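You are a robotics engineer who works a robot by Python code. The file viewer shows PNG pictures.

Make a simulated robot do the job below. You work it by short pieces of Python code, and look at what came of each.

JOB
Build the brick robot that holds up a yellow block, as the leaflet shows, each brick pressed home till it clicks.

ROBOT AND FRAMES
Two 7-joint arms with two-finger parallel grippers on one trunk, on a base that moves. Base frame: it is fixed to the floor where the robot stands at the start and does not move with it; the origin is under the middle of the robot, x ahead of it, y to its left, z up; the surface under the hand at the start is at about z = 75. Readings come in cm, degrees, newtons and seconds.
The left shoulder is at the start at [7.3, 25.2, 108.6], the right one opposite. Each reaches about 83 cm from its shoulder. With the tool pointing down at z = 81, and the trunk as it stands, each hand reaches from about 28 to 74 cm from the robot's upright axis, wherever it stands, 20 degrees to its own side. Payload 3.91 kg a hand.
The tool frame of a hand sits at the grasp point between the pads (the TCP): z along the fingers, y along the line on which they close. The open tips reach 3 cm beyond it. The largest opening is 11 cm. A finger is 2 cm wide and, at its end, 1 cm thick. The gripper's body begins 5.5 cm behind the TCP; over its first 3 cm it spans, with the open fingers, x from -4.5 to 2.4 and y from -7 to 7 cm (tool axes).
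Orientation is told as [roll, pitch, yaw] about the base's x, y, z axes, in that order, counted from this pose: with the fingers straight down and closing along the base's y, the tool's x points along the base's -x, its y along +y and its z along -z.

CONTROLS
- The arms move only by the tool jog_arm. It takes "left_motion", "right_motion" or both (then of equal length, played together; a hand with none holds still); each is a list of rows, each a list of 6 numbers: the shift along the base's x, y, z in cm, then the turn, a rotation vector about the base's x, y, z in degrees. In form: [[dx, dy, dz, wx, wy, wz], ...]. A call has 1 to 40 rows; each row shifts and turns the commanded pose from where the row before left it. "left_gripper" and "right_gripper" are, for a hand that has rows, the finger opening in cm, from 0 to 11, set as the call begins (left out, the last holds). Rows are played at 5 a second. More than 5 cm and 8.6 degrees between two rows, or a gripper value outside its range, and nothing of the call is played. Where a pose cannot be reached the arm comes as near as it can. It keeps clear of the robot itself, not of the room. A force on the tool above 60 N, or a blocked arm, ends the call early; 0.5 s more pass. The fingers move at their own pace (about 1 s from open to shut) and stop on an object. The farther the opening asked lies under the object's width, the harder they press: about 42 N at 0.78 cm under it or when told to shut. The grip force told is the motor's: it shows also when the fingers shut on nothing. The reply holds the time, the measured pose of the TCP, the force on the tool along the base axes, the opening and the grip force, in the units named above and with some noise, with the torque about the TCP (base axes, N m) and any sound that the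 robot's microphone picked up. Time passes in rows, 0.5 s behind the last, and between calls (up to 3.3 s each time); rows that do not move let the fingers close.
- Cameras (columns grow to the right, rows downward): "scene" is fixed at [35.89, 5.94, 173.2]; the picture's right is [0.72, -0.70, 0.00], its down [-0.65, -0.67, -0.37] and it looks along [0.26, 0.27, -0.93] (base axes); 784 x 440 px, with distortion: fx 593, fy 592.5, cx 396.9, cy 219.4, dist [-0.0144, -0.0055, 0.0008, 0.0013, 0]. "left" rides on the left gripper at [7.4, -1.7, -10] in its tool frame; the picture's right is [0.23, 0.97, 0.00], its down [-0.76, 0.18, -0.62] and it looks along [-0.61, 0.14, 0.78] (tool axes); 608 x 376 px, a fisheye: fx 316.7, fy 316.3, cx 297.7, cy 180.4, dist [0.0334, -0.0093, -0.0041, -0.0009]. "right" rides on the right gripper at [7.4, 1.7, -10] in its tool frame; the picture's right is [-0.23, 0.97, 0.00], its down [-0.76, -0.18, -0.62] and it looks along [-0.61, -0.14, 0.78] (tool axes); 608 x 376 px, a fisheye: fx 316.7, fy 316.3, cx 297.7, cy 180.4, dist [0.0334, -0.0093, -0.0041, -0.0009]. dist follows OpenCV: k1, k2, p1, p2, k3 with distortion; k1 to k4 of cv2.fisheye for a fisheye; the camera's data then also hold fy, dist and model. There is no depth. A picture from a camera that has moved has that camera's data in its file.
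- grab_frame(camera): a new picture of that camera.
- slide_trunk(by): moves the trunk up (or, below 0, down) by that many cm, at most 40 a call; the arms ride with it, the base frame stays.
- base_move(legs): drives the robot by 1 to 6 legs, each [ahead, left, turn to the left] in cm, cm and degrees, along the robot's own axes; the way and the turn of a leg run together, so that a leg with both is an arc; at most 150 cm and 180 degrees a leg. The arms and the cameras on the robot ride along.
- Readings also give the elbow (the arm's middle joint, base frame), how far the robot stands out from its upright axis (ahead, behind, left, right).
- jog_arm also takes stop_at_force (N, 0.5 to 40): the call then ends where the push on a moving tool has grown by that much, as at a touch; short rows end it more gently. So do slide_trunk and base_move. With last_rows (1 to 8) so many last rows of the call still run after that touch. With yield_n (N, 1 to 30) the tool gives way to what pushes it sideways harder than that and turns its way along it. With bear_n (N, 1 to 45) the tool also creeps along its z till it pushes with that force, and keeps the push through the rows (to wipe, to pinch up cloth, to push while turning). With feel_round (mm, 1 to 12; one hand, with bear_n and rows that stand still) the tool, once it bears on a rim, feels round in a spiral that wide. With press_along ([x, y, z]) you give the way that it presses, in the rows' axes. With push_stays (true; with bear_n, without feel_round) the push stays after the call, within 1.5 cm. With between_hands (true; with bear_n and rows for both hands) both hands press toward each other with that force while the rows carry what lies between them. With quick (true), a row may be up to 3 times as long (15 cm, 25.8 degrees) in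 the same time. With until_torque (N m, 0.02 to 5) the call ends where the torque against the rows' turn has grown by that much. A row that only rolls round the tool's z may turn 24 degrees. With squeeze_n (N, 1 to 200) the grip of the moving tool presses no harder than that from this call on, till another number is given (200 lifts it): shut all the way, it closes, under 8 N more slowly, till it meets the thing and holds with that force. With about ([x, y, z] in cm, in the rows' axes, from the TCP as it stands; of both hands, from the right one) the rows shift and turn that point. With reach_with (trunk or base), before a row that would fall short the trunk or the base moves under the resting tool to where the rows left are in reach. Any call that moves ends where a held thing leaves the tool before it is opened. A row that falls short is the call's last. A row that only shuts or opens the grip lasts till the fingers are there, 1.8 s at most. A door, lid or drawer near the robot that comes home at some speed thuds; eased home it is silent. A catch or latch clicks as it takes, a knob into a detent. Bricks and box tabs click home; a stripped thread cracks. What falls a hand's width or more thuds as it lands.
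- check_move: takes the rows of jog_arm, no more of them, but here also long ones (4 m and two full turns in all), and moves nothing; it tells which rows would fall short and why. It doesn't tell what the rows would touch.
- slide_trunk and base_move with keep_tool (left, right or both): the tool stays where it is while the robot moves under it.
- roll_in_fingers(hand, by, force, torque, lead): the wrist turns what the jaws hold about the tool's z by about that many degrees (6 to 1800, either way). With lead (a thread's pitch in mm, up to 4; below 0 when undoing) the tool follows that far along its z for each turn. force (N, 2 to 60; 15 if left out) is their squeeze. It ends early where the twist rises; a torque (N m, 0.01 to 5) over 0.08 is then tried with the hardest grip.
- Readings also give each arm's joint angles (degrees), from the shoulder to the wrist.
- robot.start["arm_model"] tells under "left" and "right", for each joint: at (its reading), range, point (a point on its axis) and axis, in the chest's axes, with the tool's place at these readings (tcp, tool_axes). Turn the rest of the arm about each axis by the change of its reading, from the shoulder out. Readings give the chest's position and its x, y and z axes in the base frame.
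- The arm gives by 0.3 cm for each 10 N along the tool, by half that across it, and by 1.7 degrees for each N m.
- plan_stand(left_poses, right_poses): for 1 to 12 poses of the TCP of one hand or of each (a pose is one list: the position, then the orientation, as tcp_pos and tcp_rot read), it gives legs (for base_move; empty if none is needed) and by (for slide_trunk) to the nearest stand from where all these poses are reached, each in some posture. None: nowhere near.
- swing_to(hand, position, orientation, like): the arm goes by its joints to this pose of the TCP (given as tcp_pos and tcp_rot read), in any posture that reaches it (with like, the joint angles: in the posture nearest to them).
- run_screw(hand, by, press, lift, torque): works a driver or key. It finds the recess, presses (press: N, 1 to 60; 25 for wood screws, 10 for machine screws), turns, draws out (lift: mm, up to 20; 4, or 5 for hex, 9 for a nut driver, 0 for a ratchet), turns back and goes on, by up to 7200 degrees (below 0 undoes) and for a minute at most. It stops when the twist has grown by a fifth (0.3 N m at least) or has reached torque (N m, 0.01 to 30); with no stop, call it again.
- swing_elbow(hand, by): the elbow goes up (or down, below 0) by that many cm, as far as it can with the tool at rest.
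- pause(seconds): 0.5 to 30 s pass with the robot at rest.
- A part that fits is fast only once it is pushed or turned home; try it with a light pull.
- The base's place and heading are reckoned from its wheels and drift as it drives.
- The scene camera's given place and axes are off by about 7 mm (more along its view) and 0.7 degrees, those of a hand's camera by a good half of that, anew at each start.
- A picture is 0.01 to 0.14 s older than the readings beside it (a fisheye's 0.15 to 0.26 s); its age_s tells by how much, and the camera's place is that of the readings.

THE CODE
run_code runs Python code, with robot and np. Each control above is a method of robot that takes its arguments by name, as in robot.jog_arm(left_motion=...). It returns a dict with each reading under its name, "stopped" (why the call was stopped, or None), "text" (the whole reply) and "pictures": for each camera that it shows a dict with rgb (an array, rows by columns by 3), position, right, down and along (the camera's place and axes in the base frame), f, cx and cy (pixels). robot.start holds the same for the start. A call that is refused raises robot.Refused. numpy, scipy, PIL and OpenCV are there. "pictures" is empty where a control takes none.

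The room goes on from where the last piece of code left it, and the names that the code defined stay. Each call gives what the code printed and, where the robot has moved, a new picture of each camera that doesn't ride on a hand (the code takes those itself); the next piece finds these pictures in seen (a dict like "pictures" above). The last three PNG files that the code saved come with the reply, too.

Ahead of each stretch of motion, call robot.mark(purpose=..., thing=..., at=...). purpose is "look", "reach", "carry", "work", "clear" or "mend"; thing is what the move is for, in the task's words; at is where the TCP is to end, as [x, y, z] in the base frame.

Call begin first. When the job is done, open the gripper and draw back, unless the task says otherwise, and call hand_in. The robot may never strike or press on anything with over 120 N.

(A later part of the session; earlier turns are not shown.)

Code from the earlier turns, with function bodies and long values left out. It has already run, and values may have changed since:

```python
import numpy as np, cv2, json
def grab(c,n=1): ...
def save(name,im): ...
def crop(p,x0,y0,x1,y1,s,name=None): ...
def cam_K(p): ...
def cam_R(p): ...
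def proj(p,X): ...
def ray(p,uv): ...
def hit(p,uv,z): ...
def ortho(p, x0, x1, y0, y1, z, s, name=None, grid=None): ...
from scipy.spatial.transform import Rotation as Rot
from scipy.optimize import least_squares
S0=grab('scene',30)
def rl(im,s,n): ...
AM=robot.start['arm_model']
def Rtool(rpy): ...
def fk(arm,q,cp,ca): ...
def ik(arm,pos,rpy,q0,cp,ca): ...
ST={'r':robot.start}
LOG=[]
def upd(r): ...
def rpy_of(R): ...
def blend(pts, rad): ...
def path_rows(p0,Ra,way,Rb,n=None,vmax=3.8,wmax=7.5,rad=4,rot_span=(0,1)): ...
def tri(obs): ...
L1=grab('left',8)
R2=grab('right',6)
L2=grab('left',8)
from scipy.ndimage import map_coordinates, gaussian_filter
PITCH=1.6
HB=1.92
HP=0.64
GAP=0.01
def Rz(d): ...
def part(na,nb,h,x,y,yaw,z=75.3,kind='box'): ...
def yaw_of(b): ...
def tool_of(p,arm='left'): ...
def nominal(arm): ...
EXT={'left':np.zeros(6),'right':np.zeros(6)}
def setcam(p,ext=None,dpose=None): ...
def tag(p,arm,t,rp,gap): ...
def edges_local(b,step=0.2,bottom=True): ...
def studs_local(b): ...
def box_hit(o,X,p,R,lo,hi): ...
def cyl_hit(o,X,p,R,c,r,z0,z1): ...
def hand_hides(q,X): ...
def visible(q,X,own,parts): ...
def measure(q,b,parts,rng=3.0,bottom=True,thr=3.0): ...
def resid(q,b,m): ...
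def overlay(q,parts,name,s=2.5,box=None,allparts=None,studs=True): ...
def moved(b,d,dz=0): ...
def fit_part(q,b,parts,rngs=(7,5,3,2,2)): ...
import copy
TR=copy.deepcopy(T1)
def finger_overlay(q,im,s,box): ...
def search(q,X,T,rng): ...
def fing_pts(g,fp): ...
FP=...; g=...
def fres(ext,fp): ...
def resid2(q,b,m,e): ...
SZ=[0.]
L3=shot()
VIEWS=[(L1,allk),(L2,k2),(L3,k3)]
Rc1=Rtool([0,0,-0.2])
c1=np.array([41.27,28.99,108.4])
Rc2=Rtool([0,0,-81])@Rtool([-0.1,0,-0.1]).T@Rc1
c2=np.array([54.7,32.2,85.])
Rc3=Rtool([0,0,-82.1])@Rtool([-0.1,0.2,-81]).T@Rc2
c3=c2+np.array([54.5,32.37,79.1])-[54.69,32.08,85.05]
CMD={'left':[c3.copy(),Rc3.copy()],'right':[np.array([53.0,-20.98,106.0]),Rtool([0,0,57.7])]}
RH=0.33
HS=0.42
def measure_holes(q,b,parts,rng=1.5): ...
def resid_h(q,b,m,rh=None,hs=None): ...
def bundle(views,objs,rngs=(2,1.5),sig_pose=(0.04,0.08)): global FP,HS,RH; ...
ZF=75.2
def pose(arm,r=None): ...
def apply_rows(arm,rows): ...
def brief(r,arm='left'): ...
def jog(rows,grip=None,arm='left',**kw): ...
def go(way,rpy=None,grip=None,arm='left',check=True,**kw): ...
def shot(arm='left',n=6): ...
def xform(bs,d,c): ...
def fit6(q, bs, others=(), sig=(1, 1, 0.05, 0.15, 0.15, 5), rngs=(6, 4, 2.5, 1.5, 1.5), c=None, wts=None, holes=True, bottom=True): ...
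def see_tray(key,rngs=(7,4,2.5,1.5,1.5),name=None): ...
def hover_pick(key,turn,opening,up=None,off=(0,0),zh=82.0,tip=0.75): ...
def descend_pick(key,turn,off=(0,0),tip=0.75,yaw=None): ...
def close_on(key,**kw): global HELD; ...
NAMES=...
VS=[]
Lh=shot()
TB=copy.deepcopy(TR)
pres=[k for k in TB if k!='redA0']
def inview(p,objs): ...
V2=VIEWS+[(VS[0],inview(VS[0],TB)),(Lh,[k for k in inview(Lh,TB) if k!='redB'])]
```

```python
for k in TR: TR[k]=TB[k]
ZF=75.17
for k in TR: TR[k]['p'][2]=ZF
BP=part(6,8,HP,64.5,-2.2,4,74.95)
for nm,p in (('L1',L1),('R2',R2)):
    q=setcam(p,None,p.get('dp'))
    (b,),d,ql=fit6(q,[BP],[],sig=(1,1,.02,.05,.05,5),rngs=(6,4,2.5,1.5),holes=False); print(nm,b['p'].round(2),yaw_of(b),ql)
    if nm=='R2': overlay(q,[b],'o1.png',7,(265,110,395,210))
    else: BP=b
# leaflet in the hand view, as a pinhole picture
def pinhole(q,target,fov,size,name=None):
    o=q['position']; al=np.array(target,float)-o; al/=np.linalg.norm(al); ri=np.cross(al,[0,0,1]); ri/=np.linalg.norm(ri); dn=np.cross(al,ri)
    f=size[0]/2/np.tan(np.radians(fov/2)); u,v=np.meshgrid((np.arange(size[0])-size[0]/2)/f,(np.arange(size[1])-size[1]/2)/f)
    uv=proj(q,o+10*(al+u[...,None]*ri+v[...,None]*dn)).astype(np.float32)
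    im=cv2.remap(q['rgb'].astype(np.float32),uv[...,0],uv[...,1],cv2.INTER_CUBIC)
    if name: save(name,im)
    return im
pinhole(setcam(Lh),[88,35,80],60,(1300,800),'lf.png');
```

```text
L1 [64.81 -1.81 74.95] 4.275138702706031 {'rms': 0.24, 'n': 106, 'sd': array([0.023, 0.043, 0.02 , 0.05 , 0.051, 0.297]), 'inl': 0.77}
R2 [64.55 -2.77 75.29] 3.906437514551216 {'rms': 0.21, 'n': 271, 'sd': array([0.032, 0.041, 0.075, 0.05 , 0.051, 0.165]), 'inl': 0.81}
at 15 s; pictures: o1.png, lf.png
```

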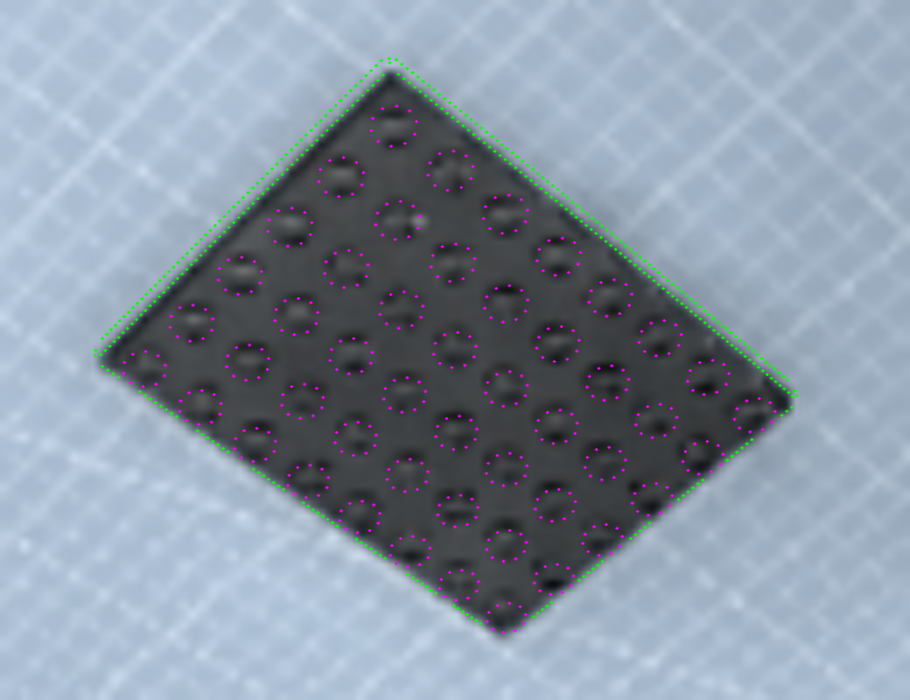

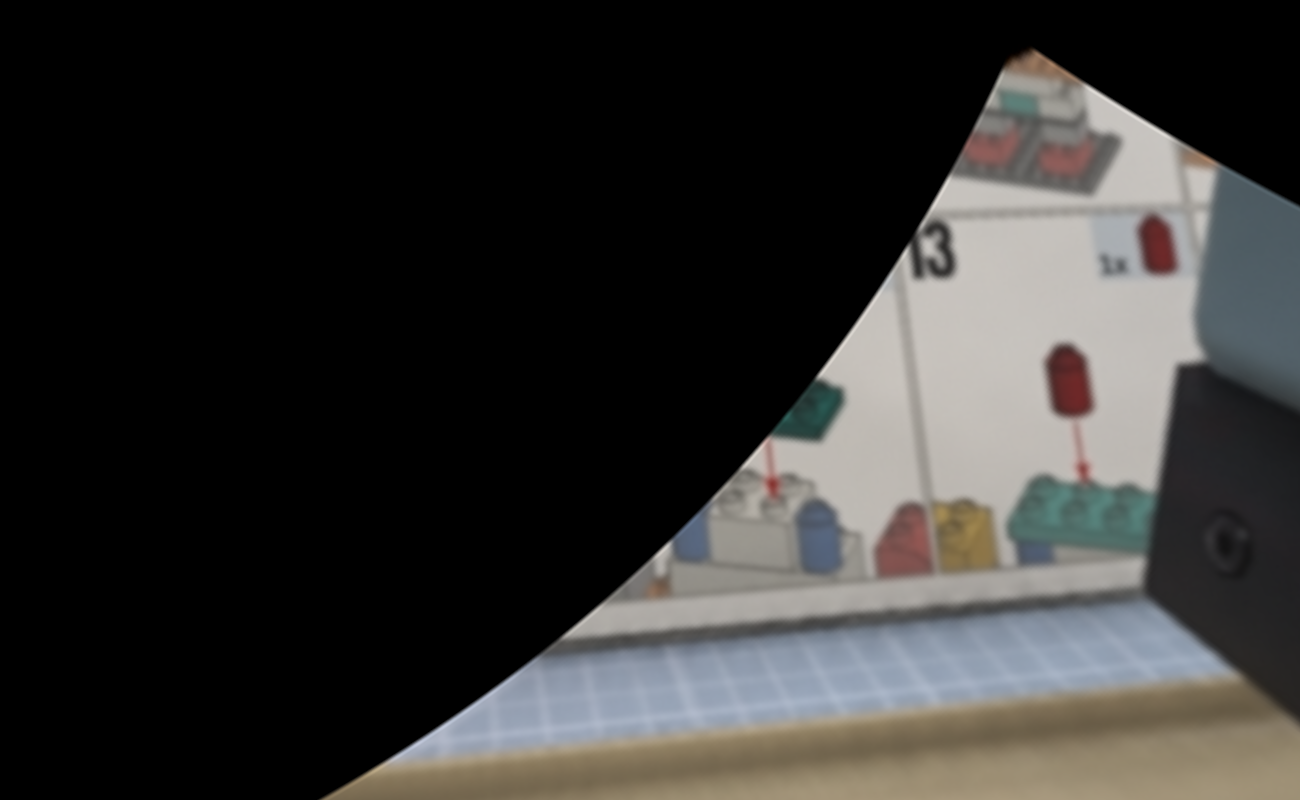

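```python
BP['p']=np.array([64.75,-2.0,74.95]); BP['R']=Rz(4.1); BP['grp']='m'
MODEL=[BP]   # placed parts, world poses
def target(a,b,zrel,turn=0):
    B=MODEL[0]; return B['p']+B['R']@[a,b,B['h']+zrel], B['R']@Rz(turn)
def held_world(t=None,Rt=None):
    if t is None: t,Rt=pose('left')
    b=dict(HELD); b['p']=t+Rt@HELD['p']; b['R']=Rt@HELD['R']; return b
def tool_for(pw,yawb,level=True):
    # upright tool pose that brings the held part to pw with yaw yawb
    R0_=Rtool([0,0,0]); Rb=R0_@HELD['R']; y0=np.degrees(np.arctan2(Rb[1,0],Rb[0,0]))
    yaw=(yawb-y0+180)%360-180; Rt=Rtool([0,0,yaw]); return pw-Rt@HELD['p'],yaw
def carry(a,b,zrel,turn=0,clear=1.0,zt=None,what=''):
    global TGT
    TGT=(a,b,zrel,turn); pw,Rw=target(*TGT); t,yaw=tool_for(pw,yaw_of(dict(R=Rw))); p,_=pose('left')
    robot.mark(purpose='carry',thing=NAMES[HELD['key']]+what,at=t.round(1).tolist())
    h=t+[0,0,HS+clear]; zt=zt or h[2]+3; z0=p[2]+5.0
    way=[[p[0],p[1],z0]]
    if zt>z0+2: way.append([(p[0]+h[0]*2)/3,max(h[1]+14,min(p[1]-4,h[1]+18)),zt])
    way+=[[h[0],h[1],zt],h]
    return go(way,[0,0,yaw],rad=3,rot_span=(.12,.85))
HELD['p']=np.array([-0.12,0,3.52])
carry(-0.8,-3.2,0,90,what=', right foot')
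fr=[robot.grab_frame(camera='left')['pictures']['left']['rgb'].astype(np.float32) for i in range(8)]
g=[cv2.cvtColor(f,cv2.COLOR_RGB2GRAY)[0:110,200:420] for f in fr]
print([np.round(cv2.phaseCorrelate(g[-1],x)[0],2).tolist() for x in g])
P1=shot(); crop(P1,0,0,608,376,2.5,'l1.png');
```

```text
CHECK: left hand would fall short: row 11, 12, 13, 14, 15, 16, 17, 18, 20 (row 11: joint 2 at its end (1 is at the shoulder); short by 0.6 cm and 2.0 degrees; another posture of the arm reaches the last pose; with reach_with the robot looks for a place from which the rows are in reach)
Traceback (most recent call last):
  File "code27", line 23, in <module>
    carry(-0.8,-3.2,0,90,what=', right foot')
    ~~~~~^^^^^^^^^^^^^^^^^^^^^^^^^^^^^^^^^^^^
  File "code27", line 21, in carry
    return go(way,[0,0,yaw],rad=3,rot_span=(.12,.85))
  File "code24", line 25, in go
    if 'every row is in reach' not in t: print('CHECK:',t); raise RuntimeError('not in reach')
                                                            ^^^^^^^^^^^^^^^^^^^^^^^^^^^^^^^^^^
RuntimeError: not in reach
at 15 s; pictures: scene
```

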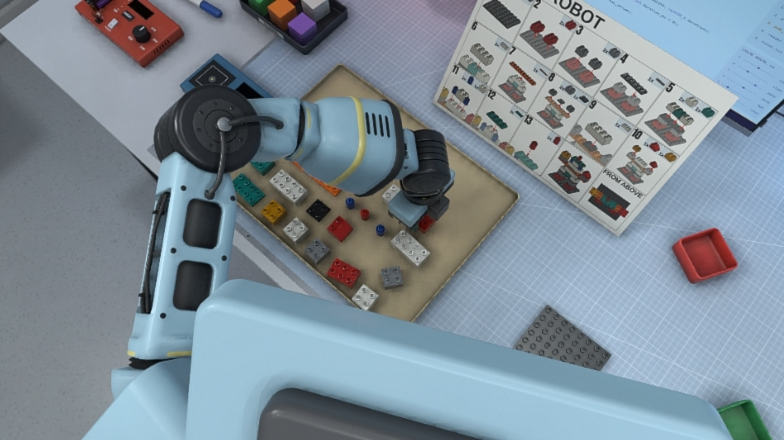

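```python
r=ST['r']; qc=np.array(r['left_joint angles']); cp=np.array(r['chest position']); ca=np.array(r['chest axes']); print(qc)
def ikn(arm,pos,rpy,q0,w=0.002):
    rg=np.array(AM[arm]['range']); Rt=Rtool(rpy)
    def f(q):
        p,R,_=fk(arm,q,cp,ca); return np.r_[p-pos,Rot.from_matrix(R@Rt.T).as_rotvec()*30,w*(q-q0)]
    s=least_squares(f,np.clip(q0,rg[:,0]+1,rg[:,1]-1),bounds=(rg[:,0],rg[:,1]),max_nfev=100); return s.x,np.linalg.norm(s.fun[:6])
def show_swing(qa,qb):
    for t in np.linspace(0,1,9):
        p,R,pts=fk('left',qa+(qb-qa)*t,cp,ca); print('   ',p.round(0),'z-axis',R[:,2].round(2),'elbow',pts[3].round(0))
qa,e=ikn('left',[65.5,30.3,90],[0,0,-86],qc); print(qa.round(0),e)
for q0 in ([90,5,-60,75,60,-100,70],[120,10,-90,75,85,-90,80],[140,10,-120,75,110,-80,80]):
    qb,e=ikn('left',[64,-4,90],[0,0,4],np.array(q0,float)); print(qb.round(0),round(e,2)); show_swing(qa,qb)
# leaflet extent from the scene camera
print(tri([(S0,(738.4,98)),]) if 0 else hit(S0,[(738.4,98)],100))
```

```text
[-38.  136.1  38.7  94.5 105.6 -54.  -47.5]
[-24. 133.  41.  98. 111. -67. -49.] 0.0001740955469510424
[ 100.    4.  -60.   84.   64. -114.   73.] 0.0
    [66. 30. 90.] z-axis [-0. -0. -1.] elbow [ 41.  45. 120.]
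    [62. 45. 93.] z-axis [ 0.05  0.05 -1.  ] elbow [ 32.  51. 119.]
    [56. 53. 90.] z-axis [ 0.03 -0.01 -1.  ] elbow [ 25.  55. 113.]
    [53. 54. 83.] z-axis [-0.   -0.16 -0.99] elbow [ 22.  55. 105.]
    [54. 47. 76.] z-axis [-0.06 -0.32 -0.94] elbow [24. 53. 96.]
    [58. 35. 73.] z-axis [-0.14 -0.42 -0.9 ] elbow [30. 48. 90.]
    [63. 21. 75.] z-axis [-0.22 -0.39 -0.89] elbow [39. 40. 88.]
    [65.  8. 82.] z-axis [-0.2  -0.23 -0.95] elbow [47. 31. 91.]
    [64. -4. 90.] z-axis [-0. -0. -1.] elbow [51. 22. 98.]
[120.  10. -88.  84.  89. -92.  79.] 0.0
    [66. 30. 90.] z-axis [-0. -0. -1.] elbow [ 41.  45. 120.]
    [62. 45. 93.] z-axis [ 0.07  0.01 -1.  ] elbow [ 32.  51. 120.]
    [57. 52. 90.] z-axis [ 0.09 -0.1  -0.99] elbow [ 25.  55. 114.]
    [55. 51. 83.] z-axis [ 0.09 -0.29 -0.95] elbow [ 23.  55. 106.]
    [57. 43. 78.] z-axis [ 0.04 -0.48 -0.88] elbow [26. 53. 98.]
    [62. 29. 77.] z-axis [-0.07 -0.58 -0.81] elbow [33. 49. 93.]
    [65. 15. 80.] z-axis [-0.19 -0.53 -0.83] elbow [42. 42. 94.]
    [65.  4. 85.] z-axis [-0.2  -0.32 -0.93] elbow [50. 34. 99.]
    [64. -4. 90.] z-axis [-0. -0. -1.] elbow [ 53.  25. 108.]
[ 138.    6. -112.   84.  110.  -72.   75.] 0.0
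    [66. 30. 90.] z-axis [-0. -0. -1.] elbow [ 41.  45. 120.]
    [62. 45. 93.] z-axis [ 0.09 -0.03 -1.  ] elbow [ 31.  51. 120.]
    [57. 51. 89.] z-axis [ 0.14 -0.19 -0.97] elbow [ 24.  55. 114.]
    [57. 48. 82.] z-axis [ 0.17 -0.42 -0.89] elbow [ 23.  55. 105.]
    [60. 37. 78.] z-axis [ 0.11 -0.64 -0.76] elbow [28. 53. 98.]
    [64. 22. 79.] z-axis [-0.04 -0.73 -0.68] elbow [37. 48. 95.]
    [65.  8. 83.] z-axis [-0.21 -0.64 -0.74] elbow [46. 40. 98.]
    [63. -1. 87.] z-axis [-0.22 -0.38 -0.9 ] elbow [ 52.  32. 107.]
    [64. -4. 90.] z-axis [-0. -0. -1.] elbow [ 52.  23. 117.]
[105.25885834   5.99426911 100.        ]
at 15 s; pictures: none, as the robot has not moved
```

```python
pw,Rw=target(*TGT); t,yaw=tool_for(pw,yaw_of(dict(R=Rw))); print(t,yaw)
robot.mark(purpose='carry',thing='red 2x3 brick, right foot',at=t.round(1).tolist())
p,_=pose('left')
go([[p[0],p[1],84],[64,29,91]],[0,0,-80],rad=3,rot_span=(.3,1))
try:
    r=upd(robot.swing_to(hand='left',position=[t[0],t[1],88.0],orientation=[0,0,yaw],like=[120,10,-88,84,89,-92,79]))
    CMD['left']=[np.array([t[0],t[1],88.0]),Rtool([0,0,yaw])]; brief(r); print(r['text'])
    fr=[robot.grab_frame(camera='left')['pictures']['left']['rgb'].astype(np.float32) for i in range(8)]
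    g=[cv2.cvtColor(f,cv2.COLOR_RGB2GRAY)[0:110,200:420] for f in fr]
    print([np.round(cv2.phaseCorrelate(g[-1],x)[0],2).tolist() for x in g])
    P1=shot(); crop(P1,0,0,608,376,2.5,'l1.png')
except robot.Refused as e: print('refused',e)
```

```text
[64.06117948 -5.25803908 79.11      ] 4.315884093180358
t=16.5 stop=None pos=[63.97, 28.74, 91.0] (cmd [64. 29. 91.]) rot=[0.2, 0.2, -80.2] F=[0.5, 0.3, -0.3] T=[0.06, 0.01, 0.02] gap=3.06 grip=41.7 
refused it found no way there; nothing moved
at 16 s; pictures: scene
```

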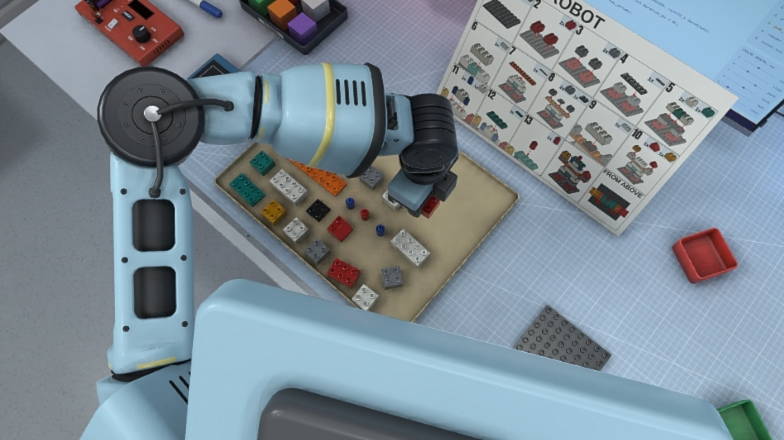

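```python
r=ST['r']; qa=np.array(r['left_joint angles']); cp=np.array(r['chest position']); ca=np.array(r['chest axes']); print(qa)
m=AM['left']; AX=np.array(m['axis']); AX/=np.linalg.norm(AX,axis=1)[:,None]; PT=np.array(m['point']); AT=np.array(m['at']); RG=np.array(m['range'])
def fkb(Q):
    Q=np.atleast_2d(Q); n=len(Q); R=np.tile(np.eye(3),(n,1,1)); t=np.zeros((n,3)); el=None
    for i in range(7):
        if i==3: el=R@PT[3]+t
        Ri=Rot.from_rotvec(np.radians(Q[:,i]-AT[i])[:,None]*AX[i]).as_matrix()
        t=t+np.einsum('nij,nj->ni',R,PT[i]-Ri@PT[i]); R=R@Ri
    C=ca.T; return cp+(R@np.array(m['tcp'])+t)@C.T, C@R@np.array(m['tool_axes']).T, cp+el@C.T
def ikb(pos,Rt,q0,it=25):
    q=q0.copy()
    for k in range(it):
        P,R,_=fkb(np.vstack([q,q+np.eye(7)*0.1]))
        E=np.c_[P-pos,Rot.from_matrix(R@Rt.T).as_rotvec()*30]; J=(E[1:]-E[0]).T/0.1
        if np.linalg.norm(E[0])<0.02: break
        dq=-J.T@np.linalg.solve(J@J.T+1e-4*np.eye(6),E[0]); dq*=min(1,20/np.abs(dq).max()); q=np.clip(q+dq,RG[:,0]+3,RG[:,1]-3)
    return q,np.linalg.norm(E[0])
def score(qb):
    P,R,E=fkb(qa+(qb-qa)*np.linspace(0,1,25)[:,None]); a,b=P[0],P[-1]
    t=np.clip((P-a)@(b-a)/max((b-a)@(b-a),1e-6),0,1); dev=np.linalg.norm(P-a-t[:,None]*(b-a),axis=1).max()
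    return dev,min(a[2],b[2])-P[:,2].min(),np.linalg.norm(np.diff(P,axis=0),axis=1).sum(),np.degrees(np.arccos(-R[:,2,2].max()))
rs=np.random.default_rng(0); res=[]
import time; t0=time.time()
while time.time()-t0<40:
    pos=np.array([rs.uniform(42,68),rs.uniform(-6,52),rs.uniform(86,112)]); yaw=rs.choice([-80,-40,4])
    q0=np.array([rs.uniform(-30,150),rs.uniform(0,80),rs.uniform(-120,60),100,rs.uniform(50,130),-90,rs.uniform(-40,80)])
    q,e=ikb(pos,Rtool([0,0,yaw]),q0)
    if e<0.05 and q[1]<80:
        s=score(q); res.append((s[2]+np.linalg.norm(pos-[64,-5,84]),s,pos,yaw,q))
ok=sorted([x for x in res if x[1][0]<18.5 and x[1][1]<4],key=lambda x:x[0]); print(len(res),len(ok))
for x in ok[:15]: print(round(x[0]),np.round(x[1],1),x[2].round(0),x[3],x[4].round(0))
```

```text
[-21.7 133.3  40.5 102.2 111.4 -66.5 -39.9]
1745 569
72 [ 3.6  0.  24.   3.5] [44. 38. 91.] 4 [   7.   76.   36.  138.   90. -106.   46.]
72 [ 7.9  0.  28.   5. ] [45. 34. 92.] -40 [  42.   76.    1.  138.   90. -108.   10.]
72 [ 6.1  0.  25.3  4.5] [47. 38. 92.] -40 [  34.   79.   10.  131.   90. -107.    0.]
72 [ 5.6  0.  25.6  4.3] [44. 36. 93.] -40 [  28.   75.   20.  138.   92. -112.    6.]
73 [ 6.5  0.  26.4  4.4] [47. 37. 94.] 4 [  41.   76.    7.  132.   92. -112.   47.]
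74 [ 9.2  0.  30.2  4.6] [45. 33. 95.] -80 [  61.   78.  -13.  139.   96. -109.  -26.]
74 [ 8.3  0.  29.   5.7] [46. 36. 88.] 4 [  32.   70.    7.  136.   81. -110.   48.]
74 [ 5.2  0.  25.6  4.1] [44. 38. 91.] 4 [  17.   71.   27.  137.   86. -112.   44.]
74 [ 6.5  0.  26.6  4.7] [47. 39. 91.] -80 [  33.   73.   13.  131.   86. -112.  -41.]
74 [ 7.4  0.  28.1  4.5] [47. 36. 96.] -40 [  55.   78.   -4.  133.   96. -112.    7.]
74 [11.5  0.1 33.4  6.3] [46. 31. 89.] -40 [  52.   73.  -16.  140.   84. -106.   15.]
74 [ 9.6  0.  31.   5.3] [48. 34. 93.] 4 [  58.   75.  -14.  134.   90. -110.   53.]
74 [ 5.5  0.  26.   4.2] [45. 39. 90.] -40 [  18.   70.   26.  136.   85. -112.   -2.]
74 [11.8  0.2 33.9  5.5] [46. 30. 91.] 4 [  62.   71.  -20.  140.   89. -110.   62.]
74 [ 1.3  0.  24.3  3.7] [43. 40. 91.] 4 [ -15.   76.   55.  138.   89. -103.   41.]
at 16 s; pictures: none, as the robot has not moved
```

```python
ok=sorted([x for x in res if x[1][0]<17 and x[1][1]<3 and x[4][1]<62 and x[4][5]>-110],key=lambda x:x[0]); print(len(ok))
for x in ok[:12]: print(round(x[0]),np.round(x[1],1),x[2].round(0),x[3],x[4].round(0))
for pos in ([48,28,90],[48,24,91],[50,26,92],[47,20,92]):
    for q0 in ([70,66,-35,138,85,-105,20],[90,66,-55,138,90,-100,20]):
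        q,e=ikb(np.array(pos,float),Rtool([0,0,-40]),np.array(q0,float)); print(pos,q.round(0),round(e,2),np.round(score(q),1))
```

```text
24
84 [15.5  0.  45.1 26.1] [ 42.  19. 105.] -40 [ 133.   55.  -65.  140.  122. -106.   51.]
84 [16.4  0.  48.  28.9] [ 43.  17. 103.] 4 [146.  54. -84. 141. 120. -95.  93.]
85 [16.8  0.  46.8 26.7] [ 45.  19. 107.] -40 [ 136.   54.  -67.  132.  122. -109.   46.]
86 [16.2  0.  54.1 33.7] [ 42.  10. 103.] 4 [ 130.   35.  -68.  137.  115. -103.  110.]
86 [17.   0.  54.4 34.3] [ 45.  11. 105.] 4 [139.  39. -76. 131. 117. -99. 100.]
87 [16.7  0.  47.1 28.1] [ 44.  20. 107.] -80 [ 153.   59.  -85.  136.  125. -100.    0.]
87 [16.9  0.  58.7 34.2] [ 45.   7. 102.] -80 [ 128.   30.  -70.  130.  110. -104.   24.]
88 [16.9  1.3 60.3 32.9] [43.  5. 99.] -80 [ 116.   24.  -65.  135.  103. -109.   33.]
88 [16.2  0.  56.5 37.2] [ 43.   8. 104.] 4 [139.  34. -77. 134. 118. -96. 108.]
89 [15.8  0.  47.7 30.5] [ 43.  19. 110.] -40 [ 141.   52.  -64.  133.  129. -110.   51.]
90 [16.2  0.  47.1 28.3] [ 44.  22. 111.] 4 [ 148.   58.  -72.  130.  129. -110.   85.]
91 [16.7  0.  50.7 33.7] [ 43.  16. 111.] -80 [ 147.   48.  -72.  130.  129. -105.   10.]
[48, 28, 90] [  73.   67.  -34.  138.   86. -109.   22.] 0.0 [15.1  1.1 38.9  5.7]
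[48, 28, 90] [  90.   73.  -54.  138.   88. -101.   22.] 0.0 [16.1  1.  40.6  6. ]
[48, 24, 91] [  83.   60.  -43.  138.   87. -112.   31.] 0.02 [17.4  2.3 43.   8.9]
[48, 24, 91] [  93.   64.  -55.  138.   89. -105.   31.] 0.0 [17.8  2.1 43.5  8.7]
[50, 26, 92] [  84.   62.  -42.  134.   88. -112.   25.] 0.03 [17.3  1.3 42.   7.8]
[50, 26, 92] [  94.   66.  -54.  134.   90. -106.   25.] 0.0 [17.7  1.2 42.7  8. ]
[47, 20, 92] [  92.   54.  -51.  140.   90. -112.   41.] 0.02 [18.3  2.5 46.4 12.8]
[47, 20, 92] [  96.   56.  -56.  140.   91. -109.   41.] 0.0 [18.3  2.3 46.5 12.8]
at 16 s; pictures: none, as the robot has not moved
```

```python
try:
    r=upd(robot.swing_to(hand='left',position=[48,28,90],orientation=[0,0,-40],like=[85,71,-48,138,87,-104,22]))
    CMD['left']=[np.array([48,28,90.]),Rtool([0,0,-40])]; brief(r); print(r['left_joint angles'],r['chest position'])
    pw,Rw=target(*TGT); t,yaw=tool_for(pw,yaw_of(dict(R=Rw))); h=t+[0,0,HS+1.0]
    r=go([[h[0],h[1],86],h],[0,0,yaw],rad=4,rot_span=(0,.85)); print(r['left_joint angles'],r['chest position'])
    fr=[robot.grab_frame(camera='left')['pictures']['left']['rgb'].astype(np.float32) for i in range(8)]
    g=[cv2.cvtColor(f,cv2.COLOR_RGB2GRAY)[0:110,200:420] for f in fr]
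    print([np.round(cv2.phaseCorrelate(g[-1],x)[0],2).tolist() for x in g])
    P1=shot(); crop(P1,0,0,608,376,2.5,'l1.png')
except robot.Refused as e: print('refused',e)
```

```text
t=21.3 stop=None pos=[48.05, 27.96, 90.05] (cmd [48. 28. 90.]) rot=[-0.1, -0.1, -40.0] F=[0.1, 0.3, -1.1] T=[0.01, 0.04, 0.01] gap=3.06 grip=42.1 
[81.1, 70.4, -45.3, 137.0, 86.5, -103.6, 21.4] [17.64, -2.87, 109.75]
t=24.4 stop=None pos=[64.11, -5.34, 80.65] (cmd [64.06 -5.26 80.55]) rot=[-0.1, -0.1, 4.3] F=[0.7, 0.3, -0.3] T=[-0.02, -0.01, -0.01] gap=3.06 grip=42.0 
[103.0, 6.3, -81.1, 79.2, 71.3, -93.1, 75.3] [17.74, -2.95, 109.64]
[[0.5, -0.01], [0.5, -0.01], [0.48, -0.0], [0.49, -0.02], [0.49, -0.0], [0.48, -0.0], [0.47, -0.01], [0.5, 0.0]]
at 24 s; pictures: scene, l1.png
```

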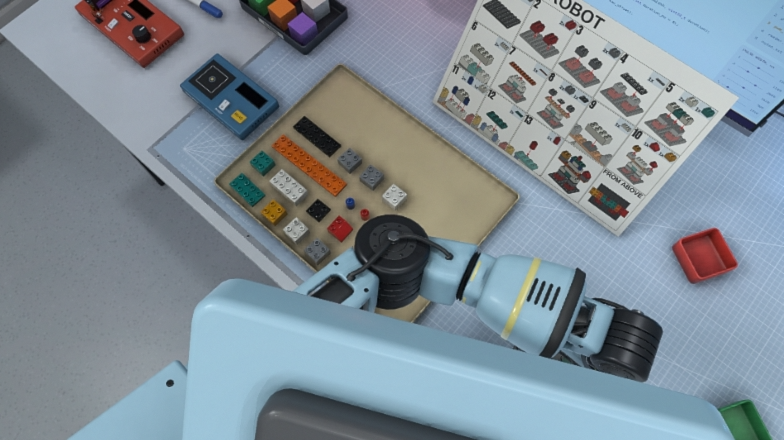

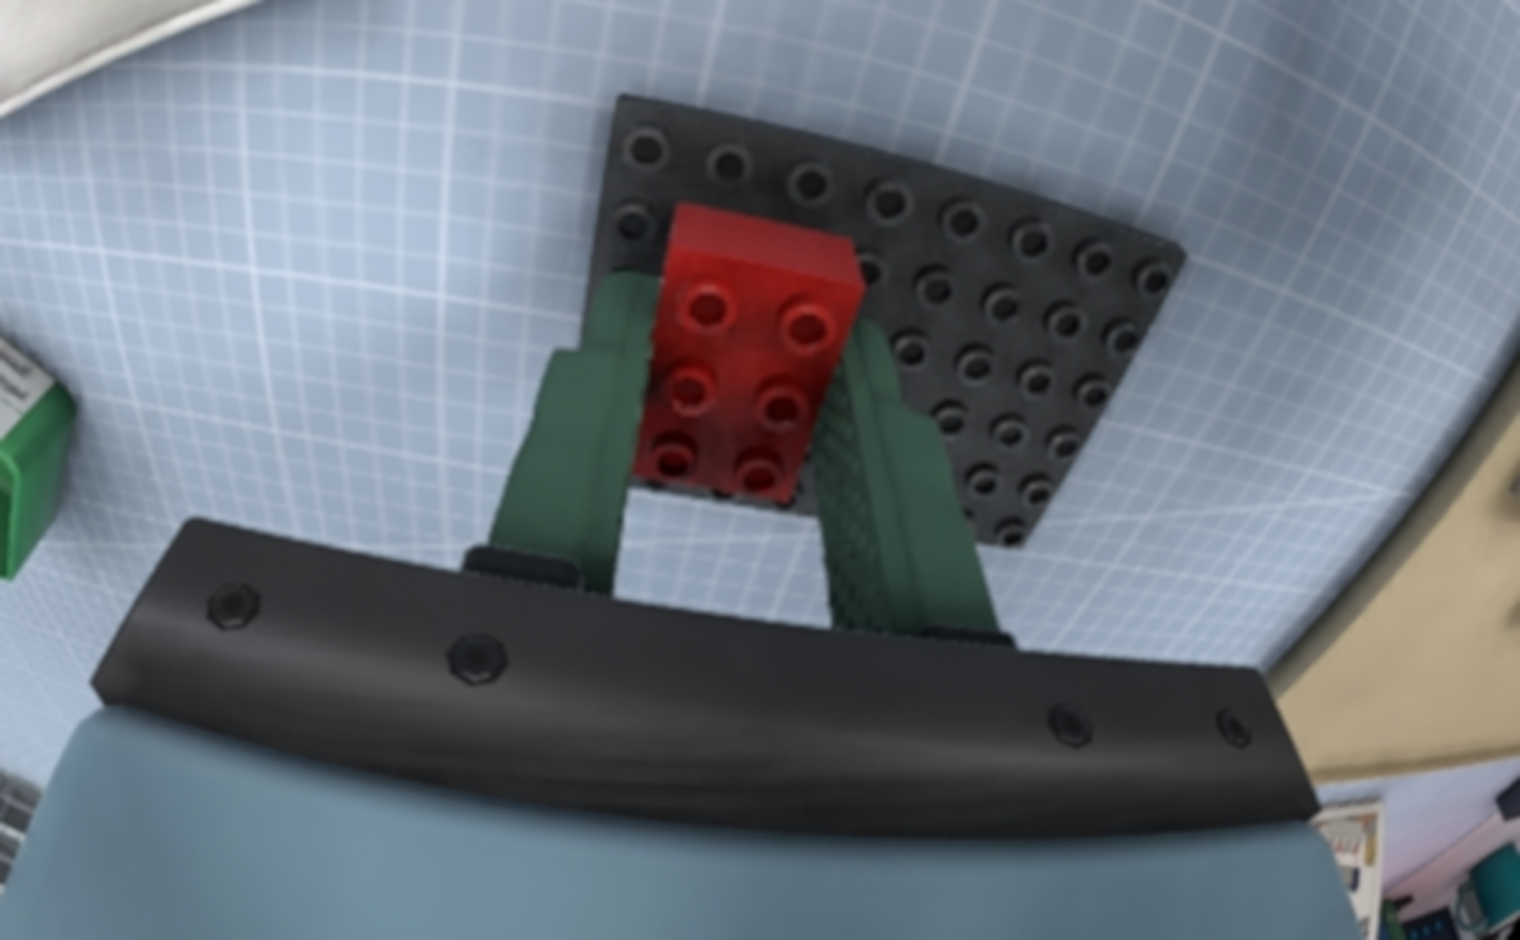

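```python
P2=shot(n=8)
def fit_plate(p,h,z,name=None):
    q=setcam(p); hb=held_world(p['tcp'],p['Rt']); B=dict(BP); B['h']=h; B['p']=np.array([*BP['p'][:2],z-h])
    (b,),d,ql=fit6(q,[B],[hb],sig=(1,1,.3,.3,.3,5),rngs=(8,5,3,2,1.5,1.5)); print(h,'top',(b['p']+b['R'][:,2]*h).round(3),round(yaw_of(b),2),d.round(2),ql)
    if name: overlay(q,[b,hb],name,4,(210,20,500,240))
    return b
b=fit_plate(P1,0.4,75.4)
for h in (0.2,0.32,0.4,0.5,0.64): b=fit_plate(P2,h,75.4)
b=fit_plate(P2,0.4,75.4,'o1.png')
q=setcam(P2); hb=held_world()
for sz in (0.3,0.01):
    (h2,),d,ql=fit6(q,[hb],[],sig=(.3,.3,sz,.5,.5,1),rngs=(3,2,1.5,1.5)); print((q['Rt'].T@(h2['p']-q['tcp'])).round(3),d.round(2),ql)
RR=shot('right'); crop(RR,200,60,450,260,5,'r1.png');
```

```text
0.4 top [65.09  -1.952 75.326] 3.64 [ 0.35  0.05 -0.07  0.13 -0.79 -0.46] {'rms': 0.32, 'n': 344, 'sd': array([0.01 , 0.008, 0.018, 0.177, 0.179, 0.082]), 'inl': 0.78}
0.2 top [65.073 -1.949 75.337] 3.76 [ 0.33  0.05 -0.06  0.01 -0.78 -0.34] {'rms': 0.32, 'n': 358, 'sd': array([0.009, 0.008, 0.017, 0.172, 0.18 , 0.082]), 'inl': 0.72}
0.32 top [65.083 -1.95  75.331] 3.71 [ 0.34  0.05 -0.07  0.07 -0.79 -0.39] {'rms': 0.33, 'n': 352, 'sd': array([0.009, 0.008, 0.017, 0.172, 0.179, 0.082]), 'inl': 0.75}
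0.4 top [65.089 -1.952 75.328] 3.64 [ 0.34  0.05 -0.07  0.11 -0.8  -0.46] {'rms': 0.31, 'n': 340, 'sd': array([0.01 , 0.008, 0.018, 0.175, 0.179, 0.082]), 'inl': 0.78}
0.5 top [65.096 -1.952 75.322] 3.59 [ 0.35  0.05 -0.08  0.16 -0.82 -0.51] {'rms': 0.31, 'n': 335, 'sd': array([0.01 , 0.008, 0.018, 0.18 , 0.177, 0.082]), 'inl': 0.79}
0.64 top [65.096 -1.953 75.321] 3.55 [ 0.36  0.05 -0.08  0.16 -0.83 -0.55] {'rms': 0.31, 'n': 319, 'sd': array([0.01 , 0.008, 0.018, 0.18 , 0.176, 0.082]), 'inl': 0.8}
0.4 top [65.089 -1.952 75.328] 3.64 [ 0.34  0.05 -0.07  0.11 -0.8  -0.46] {'rms': 0.31, 'n': 340, 'sd': array([0.01 , 0.008, 0.018, 0.175, 0.179, 0.082]), 'inl': 0.78}
[-0.056 -0.008  3.421] [-0.06 -0.01  0.1  -0.05  0.5   0.37] {'rms': 0.17, 'n': 132, 'sd': array([0.025, 0.016, 0.034, 0.352, 0.422, 0.261]), 'inl': 0.92}
[-0.063 -0.006  3.433] [-0.06 -0.01  0.09 -0.04  0.49  0.38] {'rms': 0.17, 'n': 132, 'sd': array([0.026, 0.016, 0.035, 0.354, 0.421, 0.267]), 'inl': 0.92}
at 24 s; pictures: o1.png, r1.png
```

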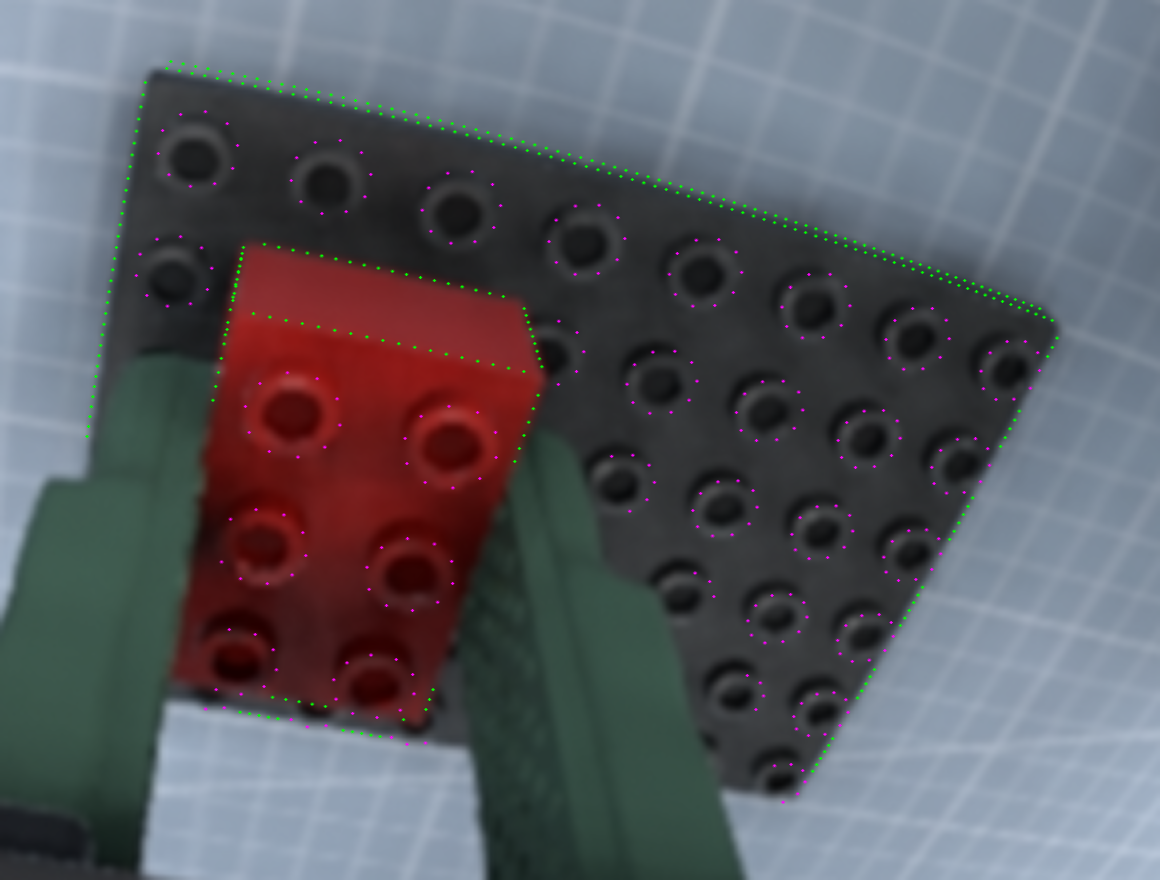

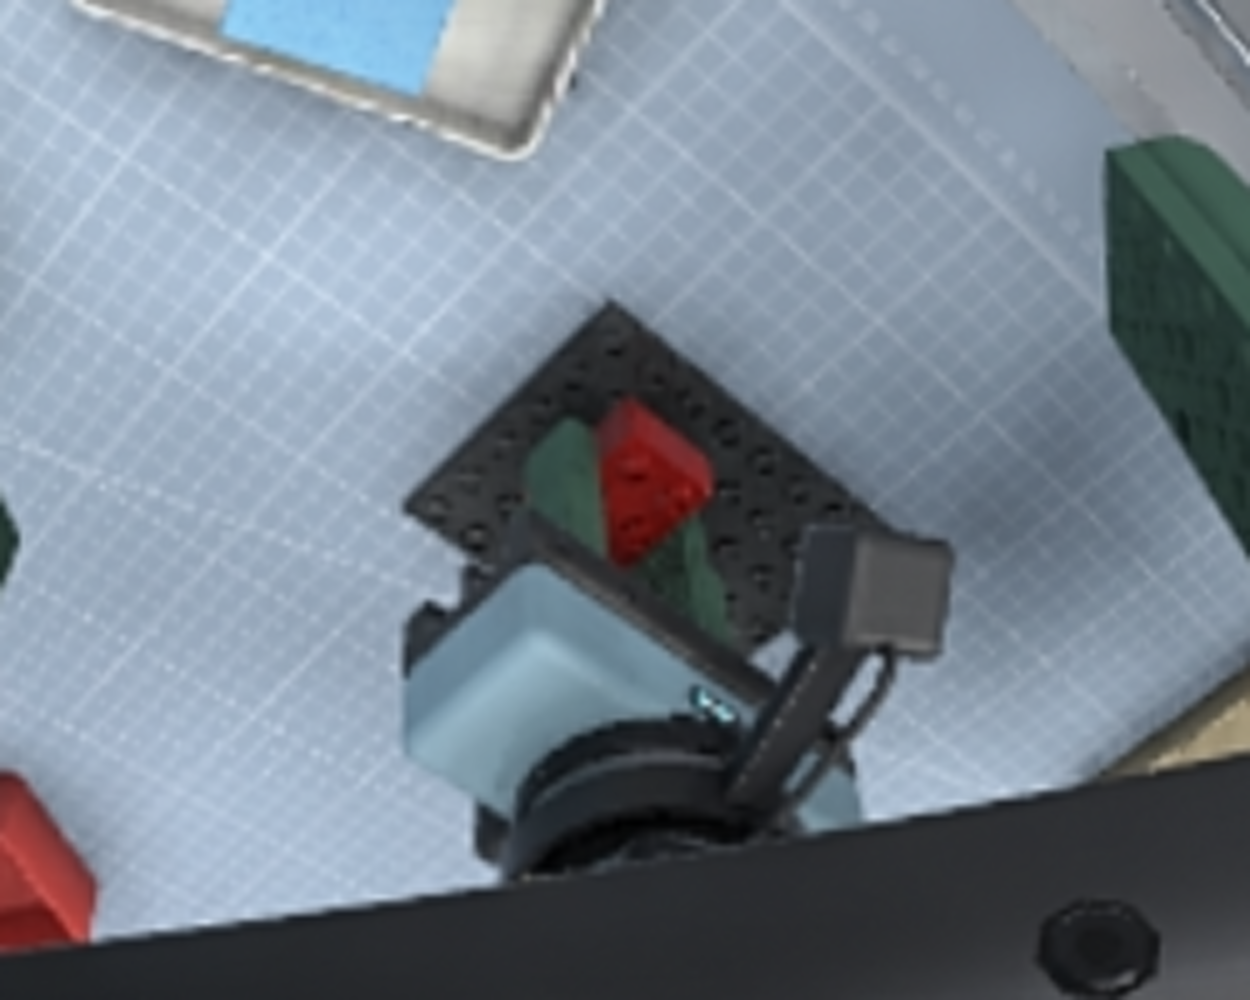

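```python
_g=(np.arange(25)-12)*0.04; _r=np.hypot(*np.meshgrid(_g,_g))
TPL=gaussian_filter(np.where(_r<0.275,-1.,1.),1.2).astype(np.float32); MSK=(_r<0.44).astype(np.float32)
TPL=(TPL-(TPL*MSK).sum()/MSK.sum())*MSK; TPL/=np.linalg.norm(TPL)
def stud_points(q,b,parts,rng=0.3):
    S=studs_local(b)+[0,0,HS]; out=[]; n=int(round(rng/0.04))+1; g=(np.arange(25+2*n)-12-n)*0.04; A,B=np.meshgrid(g,g,indexing='ij')
    an=np.linspace(0,2*np.pi,8,endpoint=False); ring=np.c_[.4*np.cos(an),.4*np.sin(an),0*an+.1]
    vis=visible(q,b['p']+(S[:,None]+ring).reshape(-1,3)@b['R'].T,b,parts).reshape(len(S),-1).all(1)
    lum=q['sm'].max(2)
    for s in S[vis]:
        X0=b['p']+b['R']@s; v=X0-q['position']; dist=np.linalg.norm(v)
        if abs(v@b['R'][:,2])/dist<0.5 or dist>32: continue
        uv=proj(q,X0+A[...,None]*b['R'][:,0]+B[...,None]*b['R'][:,1])
        pa=map_coordinates(lum,[uv[...,1],uv[...,0]],order=3,prefilter=False,mode='nearest').astype(np.float32)
        cc=cv2.matchTemplate(pa,TPL,cv2.TM_CCORR); i,j=np.unravel_index(cc.argmax(),cc.shape)
        if i in (0,2*n) or j in (0,2*n): continue
        w=pa[i:i+25,j:j+25]; w=(w-(w*MSK).sum()/MSK.sum())*MSK; ncc=cc[i,j]/(np.linalg.norm(w)+1e-6)
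        if ncc<0.5: continue
        di=.5*(cc[i-1,j]-cc[i+1,j])/(cc[i-1,j]-2*cc[i,j]+cc[i+1,j]); dj=.5*(cc[i,j-1]-cc[i,j+1])/(cc[i,j-1]-2*cc[i,j]+cc[i,j+1])
        out.append((s,proj(q,X0+b['R']@[(i+di-n)*.04,(j+dj-n)*.04,0]),ncc))
    if not out: return None
    return dict(Pl=np.array([o[0] for o in out]),uv=np.array([o[1] for o in out]),w=np.array([min(1,(o[2]/0.85)**3) for o in out]))
def resid_s(q,b,m): return ((proj(q,b['p']+m['Pl']@b['R'].T)-m['uv'])*m['w'][:,None]).ravel()
_measure0=measure
def measure(q,b,parts,rng=3.0,bottom=True,thr=3.0):
    m=_measure0(q,b,parts,rng,bottom,thr)
    if m is None or b['kind']!='box': return m
    # drop creases that lie too near a silhouette
    A=b['na']*PITCH/2-GAP; B=b['nb']*PITCH/2-GAP; o=(q['position']-b['p'])@b['R']; Pl=m['Pl']
    fa=(np.abs(np.abs(Pl[:,0])-A)<1e-3)&(np.sign(Pl[:,0])*o[0]>A); fb=(np.abs(np.abs(Pl[:,1])-B)<1e-3)&(np.sign(Pl[:,1])*o[1]>B)
    top=m['K']==0; front=fa|fb
    P2_=Pl.copy(); P2_[:,2]=np.where(top,0,b['h'])
    sep=np.abs(((proj(q,b['p']+P2_@b['R'].T)-proj(q,b['p']+Pl@b['R'].T))*m['n']).sum(1))
    keep=~(top&front&(sep<4.5))&~((m['K']==2)&~front)
    if not keep.any(): return None
    m={k:v[keep] for k,v in m.items()}; return m
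def solve(f,x0,nprior,scale=0.4,it=8):
    x=x0.copy()
    for k in range(it):
        r=f(x); J=np.stack([(f(x+e*1e-3)-r)/1e-3 for e in np.eye(len(x))],1)
        w=1/(1+(r/scale)**2); w[len(r)-nprior:]=1
        Hs=J.T@(J*w[:,None]); dx=-np.linalg.solve(Hs+1e-9*np.eye(len(x)),J.T@(w*r)); x+=dx
        if np.abs(dx).max()<1e-3: break
    return x,f(x),np.linalg.pinv(Hs)*0.16
def fit6(q,bs,others=(),sig=(1,1,.05,.15,.15,5),rngs=(6,4,2.5,1.5,1.5),c=None,wts=None,holes=True,bottom=True,we=0.35,ws=1.0,edges=True):
    c=bs[0]['p'].copy() if c is None else np.array(c,float); d=np.zeros(6); wts=wts or [1]*len(bs)
    for rg in rngs:
        cur=xform(bs,d,c); al=cur+list(others)
        M=[(i,measure(q,b,al,rg,bottom=bottom)) for i,b in enumerate(cur) if wts[i]>0] if edges else []; M=[x for x in M if x[1] is not None]
        MS=[(i,stud_points(q,b,al,max(0.14,rg*0.07))) for i,b in enumerate(cur) if wts[i]>0] if holes else []; MS=[x for x in MS if x[1] is not None]
        ne=sum(len(m['w']) for _,m in M); ns=sum(len(m['w']) for _,m in MS)
        if ne+4*ns<8: return bs,np.zeros(6),dict(rms=9,n=0,ns=0,sd=np.ones(6),inl=0)
        wE=we*(0.4 if rg>3 and ns>=2 else 1)
        def f(x):
            B=xform(bs,x,c)
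            return np.concatenate([resid2(q,B[i],m,SZ[0])*wE*wts[i] for i,m in M]+[resid_s(q,B[i],m)*ws*wts[i] for i,m in MS]+[x/np.array(sig)*0.4])
        d,r,cov=solve(f,d,6,scale=0.25*max(1,rg-1))
    re=r[:ne]/we; rs_=r[ne:-6]/ws
    return xform(bs,d,c),d,dict(rms=round(float(np.sqrt(np.mean(re**2))),2) if ne else 0,n=ne,ns=ns,srms=round(float(np.sqrt(np.mean(rs_**2))),2) if ns else 0,sd=np.sqrt(np.diag(cov)).round(3),inl=round(float(np.mean(np.abs(np.r_[re,rs_])<.6)),2))
q=setcam(P2); hb=held_world()
B=dict(BP); B['h']=0.4; B['p']=np.array([65.09,-1.95,74.93])
(b,),d,ql=fit6(q,[B],[hb],sig=(1,1,.5,.5,.5,5),edges=False); print('studs only top',(b['p']+b['R'][:,2]*.4).round(3),round(yaw_of(b),2),d.round(2),ql)
for h in (0.2,0.3,0.4,0.5,0.64):
    B=dict(b); B['h']=h; B['p']=b['p']+b['R'][:,2]*(0.4-h)
    (b2,),d,ql=fit6(q,[B],[hb],sig=(1,1,.3,.3,.3,5),rngs=(2.5,1.5,1.5)); print(h,'top',(b2['p']+b2['R'][:,2]*h).round(3),round(yaw_of(b2),2),d.round(2),ql)
overlay(q,[b,hb],'o1.png',4,(210,20,500,240))
for kw in (dict(),dict(edges=False),dict(holes=False)):
  for sz in (0.3,0.01):
    (h2,),d,ql=fit6(q,[hb],[],sig=(.3,.3,sz,.3,.3,1),rngs=(3,2,1.5,1.5),**kw); print(kw,(q['Rt'].T@(h2['p']-q['tcp'])).round(3),d.round(2),ql)
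```

```text
studs only top [65.147 -1.923 75.35 ] 4.26 [ 0.06  0.03  0.02 -0.01 -0.1   0.16] {'rms': 0, 'n': 0, 'ns': 19, 'srms': 0.23, 'sd': array([0.015, 0.019, 0.038, 0.327, 0.328, 0.131]), 'inl': 0.97}
0.2 top [65.142 -1.924 75.325] 4.13 [-0.01 -0.   -0.03 -0.02  0.07 -0.12] {'rms': 0.46, 'n': 114, 'ns': 19, 'srms': 0.29, 'sd': array([0.011, 0.01 , 0.021, 0.176, 0.195, 0.104]), 'inl': 0.81}
0.3 top [65.144 -1.923 75.323] 4.15 [-0.   -0.   -0.03 -0.03  0.09 -0.11] {'rms': 0.35, 'n': 114, 'ns': 19, 'srms': 0.28, 'sd': array([0.011, 0.01 , 0.021, 0.175, 0.195, 0.101]), 'inl': 0.99}
0.4 top [65.147 -1.921 75.321] 4.17 [-0.    0.   -0.03 -0.04  0.1  -0.09] {'rms': 0.25, 'n': 114, 'ns': 19, 'srms': 0.27, 'sd': array([0.01 , 0.01 , 0.021, 0.175, 0.194, 0.099]), 'inl': 0.99}
0.5 top [65.154 -1.917 75.315] 4.18 [ 0.01  0.01 -0.03 -0.04  0.08 -0.07] {'rms': 0.2, 'n': 118, 'ns': 19, 'srms': 0.28, 'sd': array([0.01 , 0.01 , 0.021, 0.174, 0.193, 0.097]), 'inl': 0.98}
0.64 top [65.162 -1.913 75.311] 4.21 [ 0.01  0.01 -0.04 -0.05  0.07 -0.04] {'rms': 0.19, 'n': 118, 'ns': 19, 'srms': 0.27, 'sd': array([0.01 , 0.01 , 0.021, 0.175, 0.195, 0.096]), 'inl': 0.99}
{} [-0.07  -0.013  3.42 ] [-0.05 -0.02  0.1  -0.04  0.03  0.  ] {'rms': 0.39, 'n': 57, 'ns': 5, 'srms': 0.3, 'sd': array([0.032, 0.018, 0.049, 0.276, 0.258, 0.287]), 'inl': 0.81}
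{} [-0.128  0.009  3.518] [ 0.01  0.01  0.   -0.    0.03  0.01] {'rms': 0.5, 'n': 57, 'ns': 5, 'srms': 0.35, 'sd': array([0.016, 0.015, 0.01 , 0.277, 0.263, 0.327]), 'inl': 0.87}
{'edges': False} [-0.057 -0.011  3.408] [-0.06 -0.02  0.11 -0.01 -0.03 -0.23] {'rms': 0, 'n': 0, 'ns': 5, 'srms': 0.25, 'sd': array([0.055, 0.025, 0.083, 0.293, 0.29 , 0.317]), 'inl': 0.9}
{'edges': False} [-0.123  0.004  3.519] [ 0.    0.    0.    0.01 -0.04 -0.21] {'rms': 0, 'n': 0, 'ns': 5, 'srms': 0.35, 'sd': array([0.019, 0.016, 0.01 , 0.293, 0.292, 0.339]), 'inl': 0.9}
{'holes': False} [-0.066 -0.013  3.376] [-0.05 -0.02  0.14  0.    0.14  0.26] {'rms': 0.35, 'n': 56, 'ns': 0, 'srms': 0, 'sd': array([0.033, 0.025, 0.066, 0.29 , 0.278, 0.501]), 'inl': 0.93}
{'holes': False} [-0.137  0.022  3.518] [ 0.02  0.02  0.   -0.03  0.09  0.36] {'rms': 0.47, 'n': 57, 'ns': 0, 'srms': 0, 'sd': array([0.019, 0.02 , 0.01 , 0.293, 0.275, 0.498]), 'inl': 0.82}
at 24 s; pictures: o1.png
```

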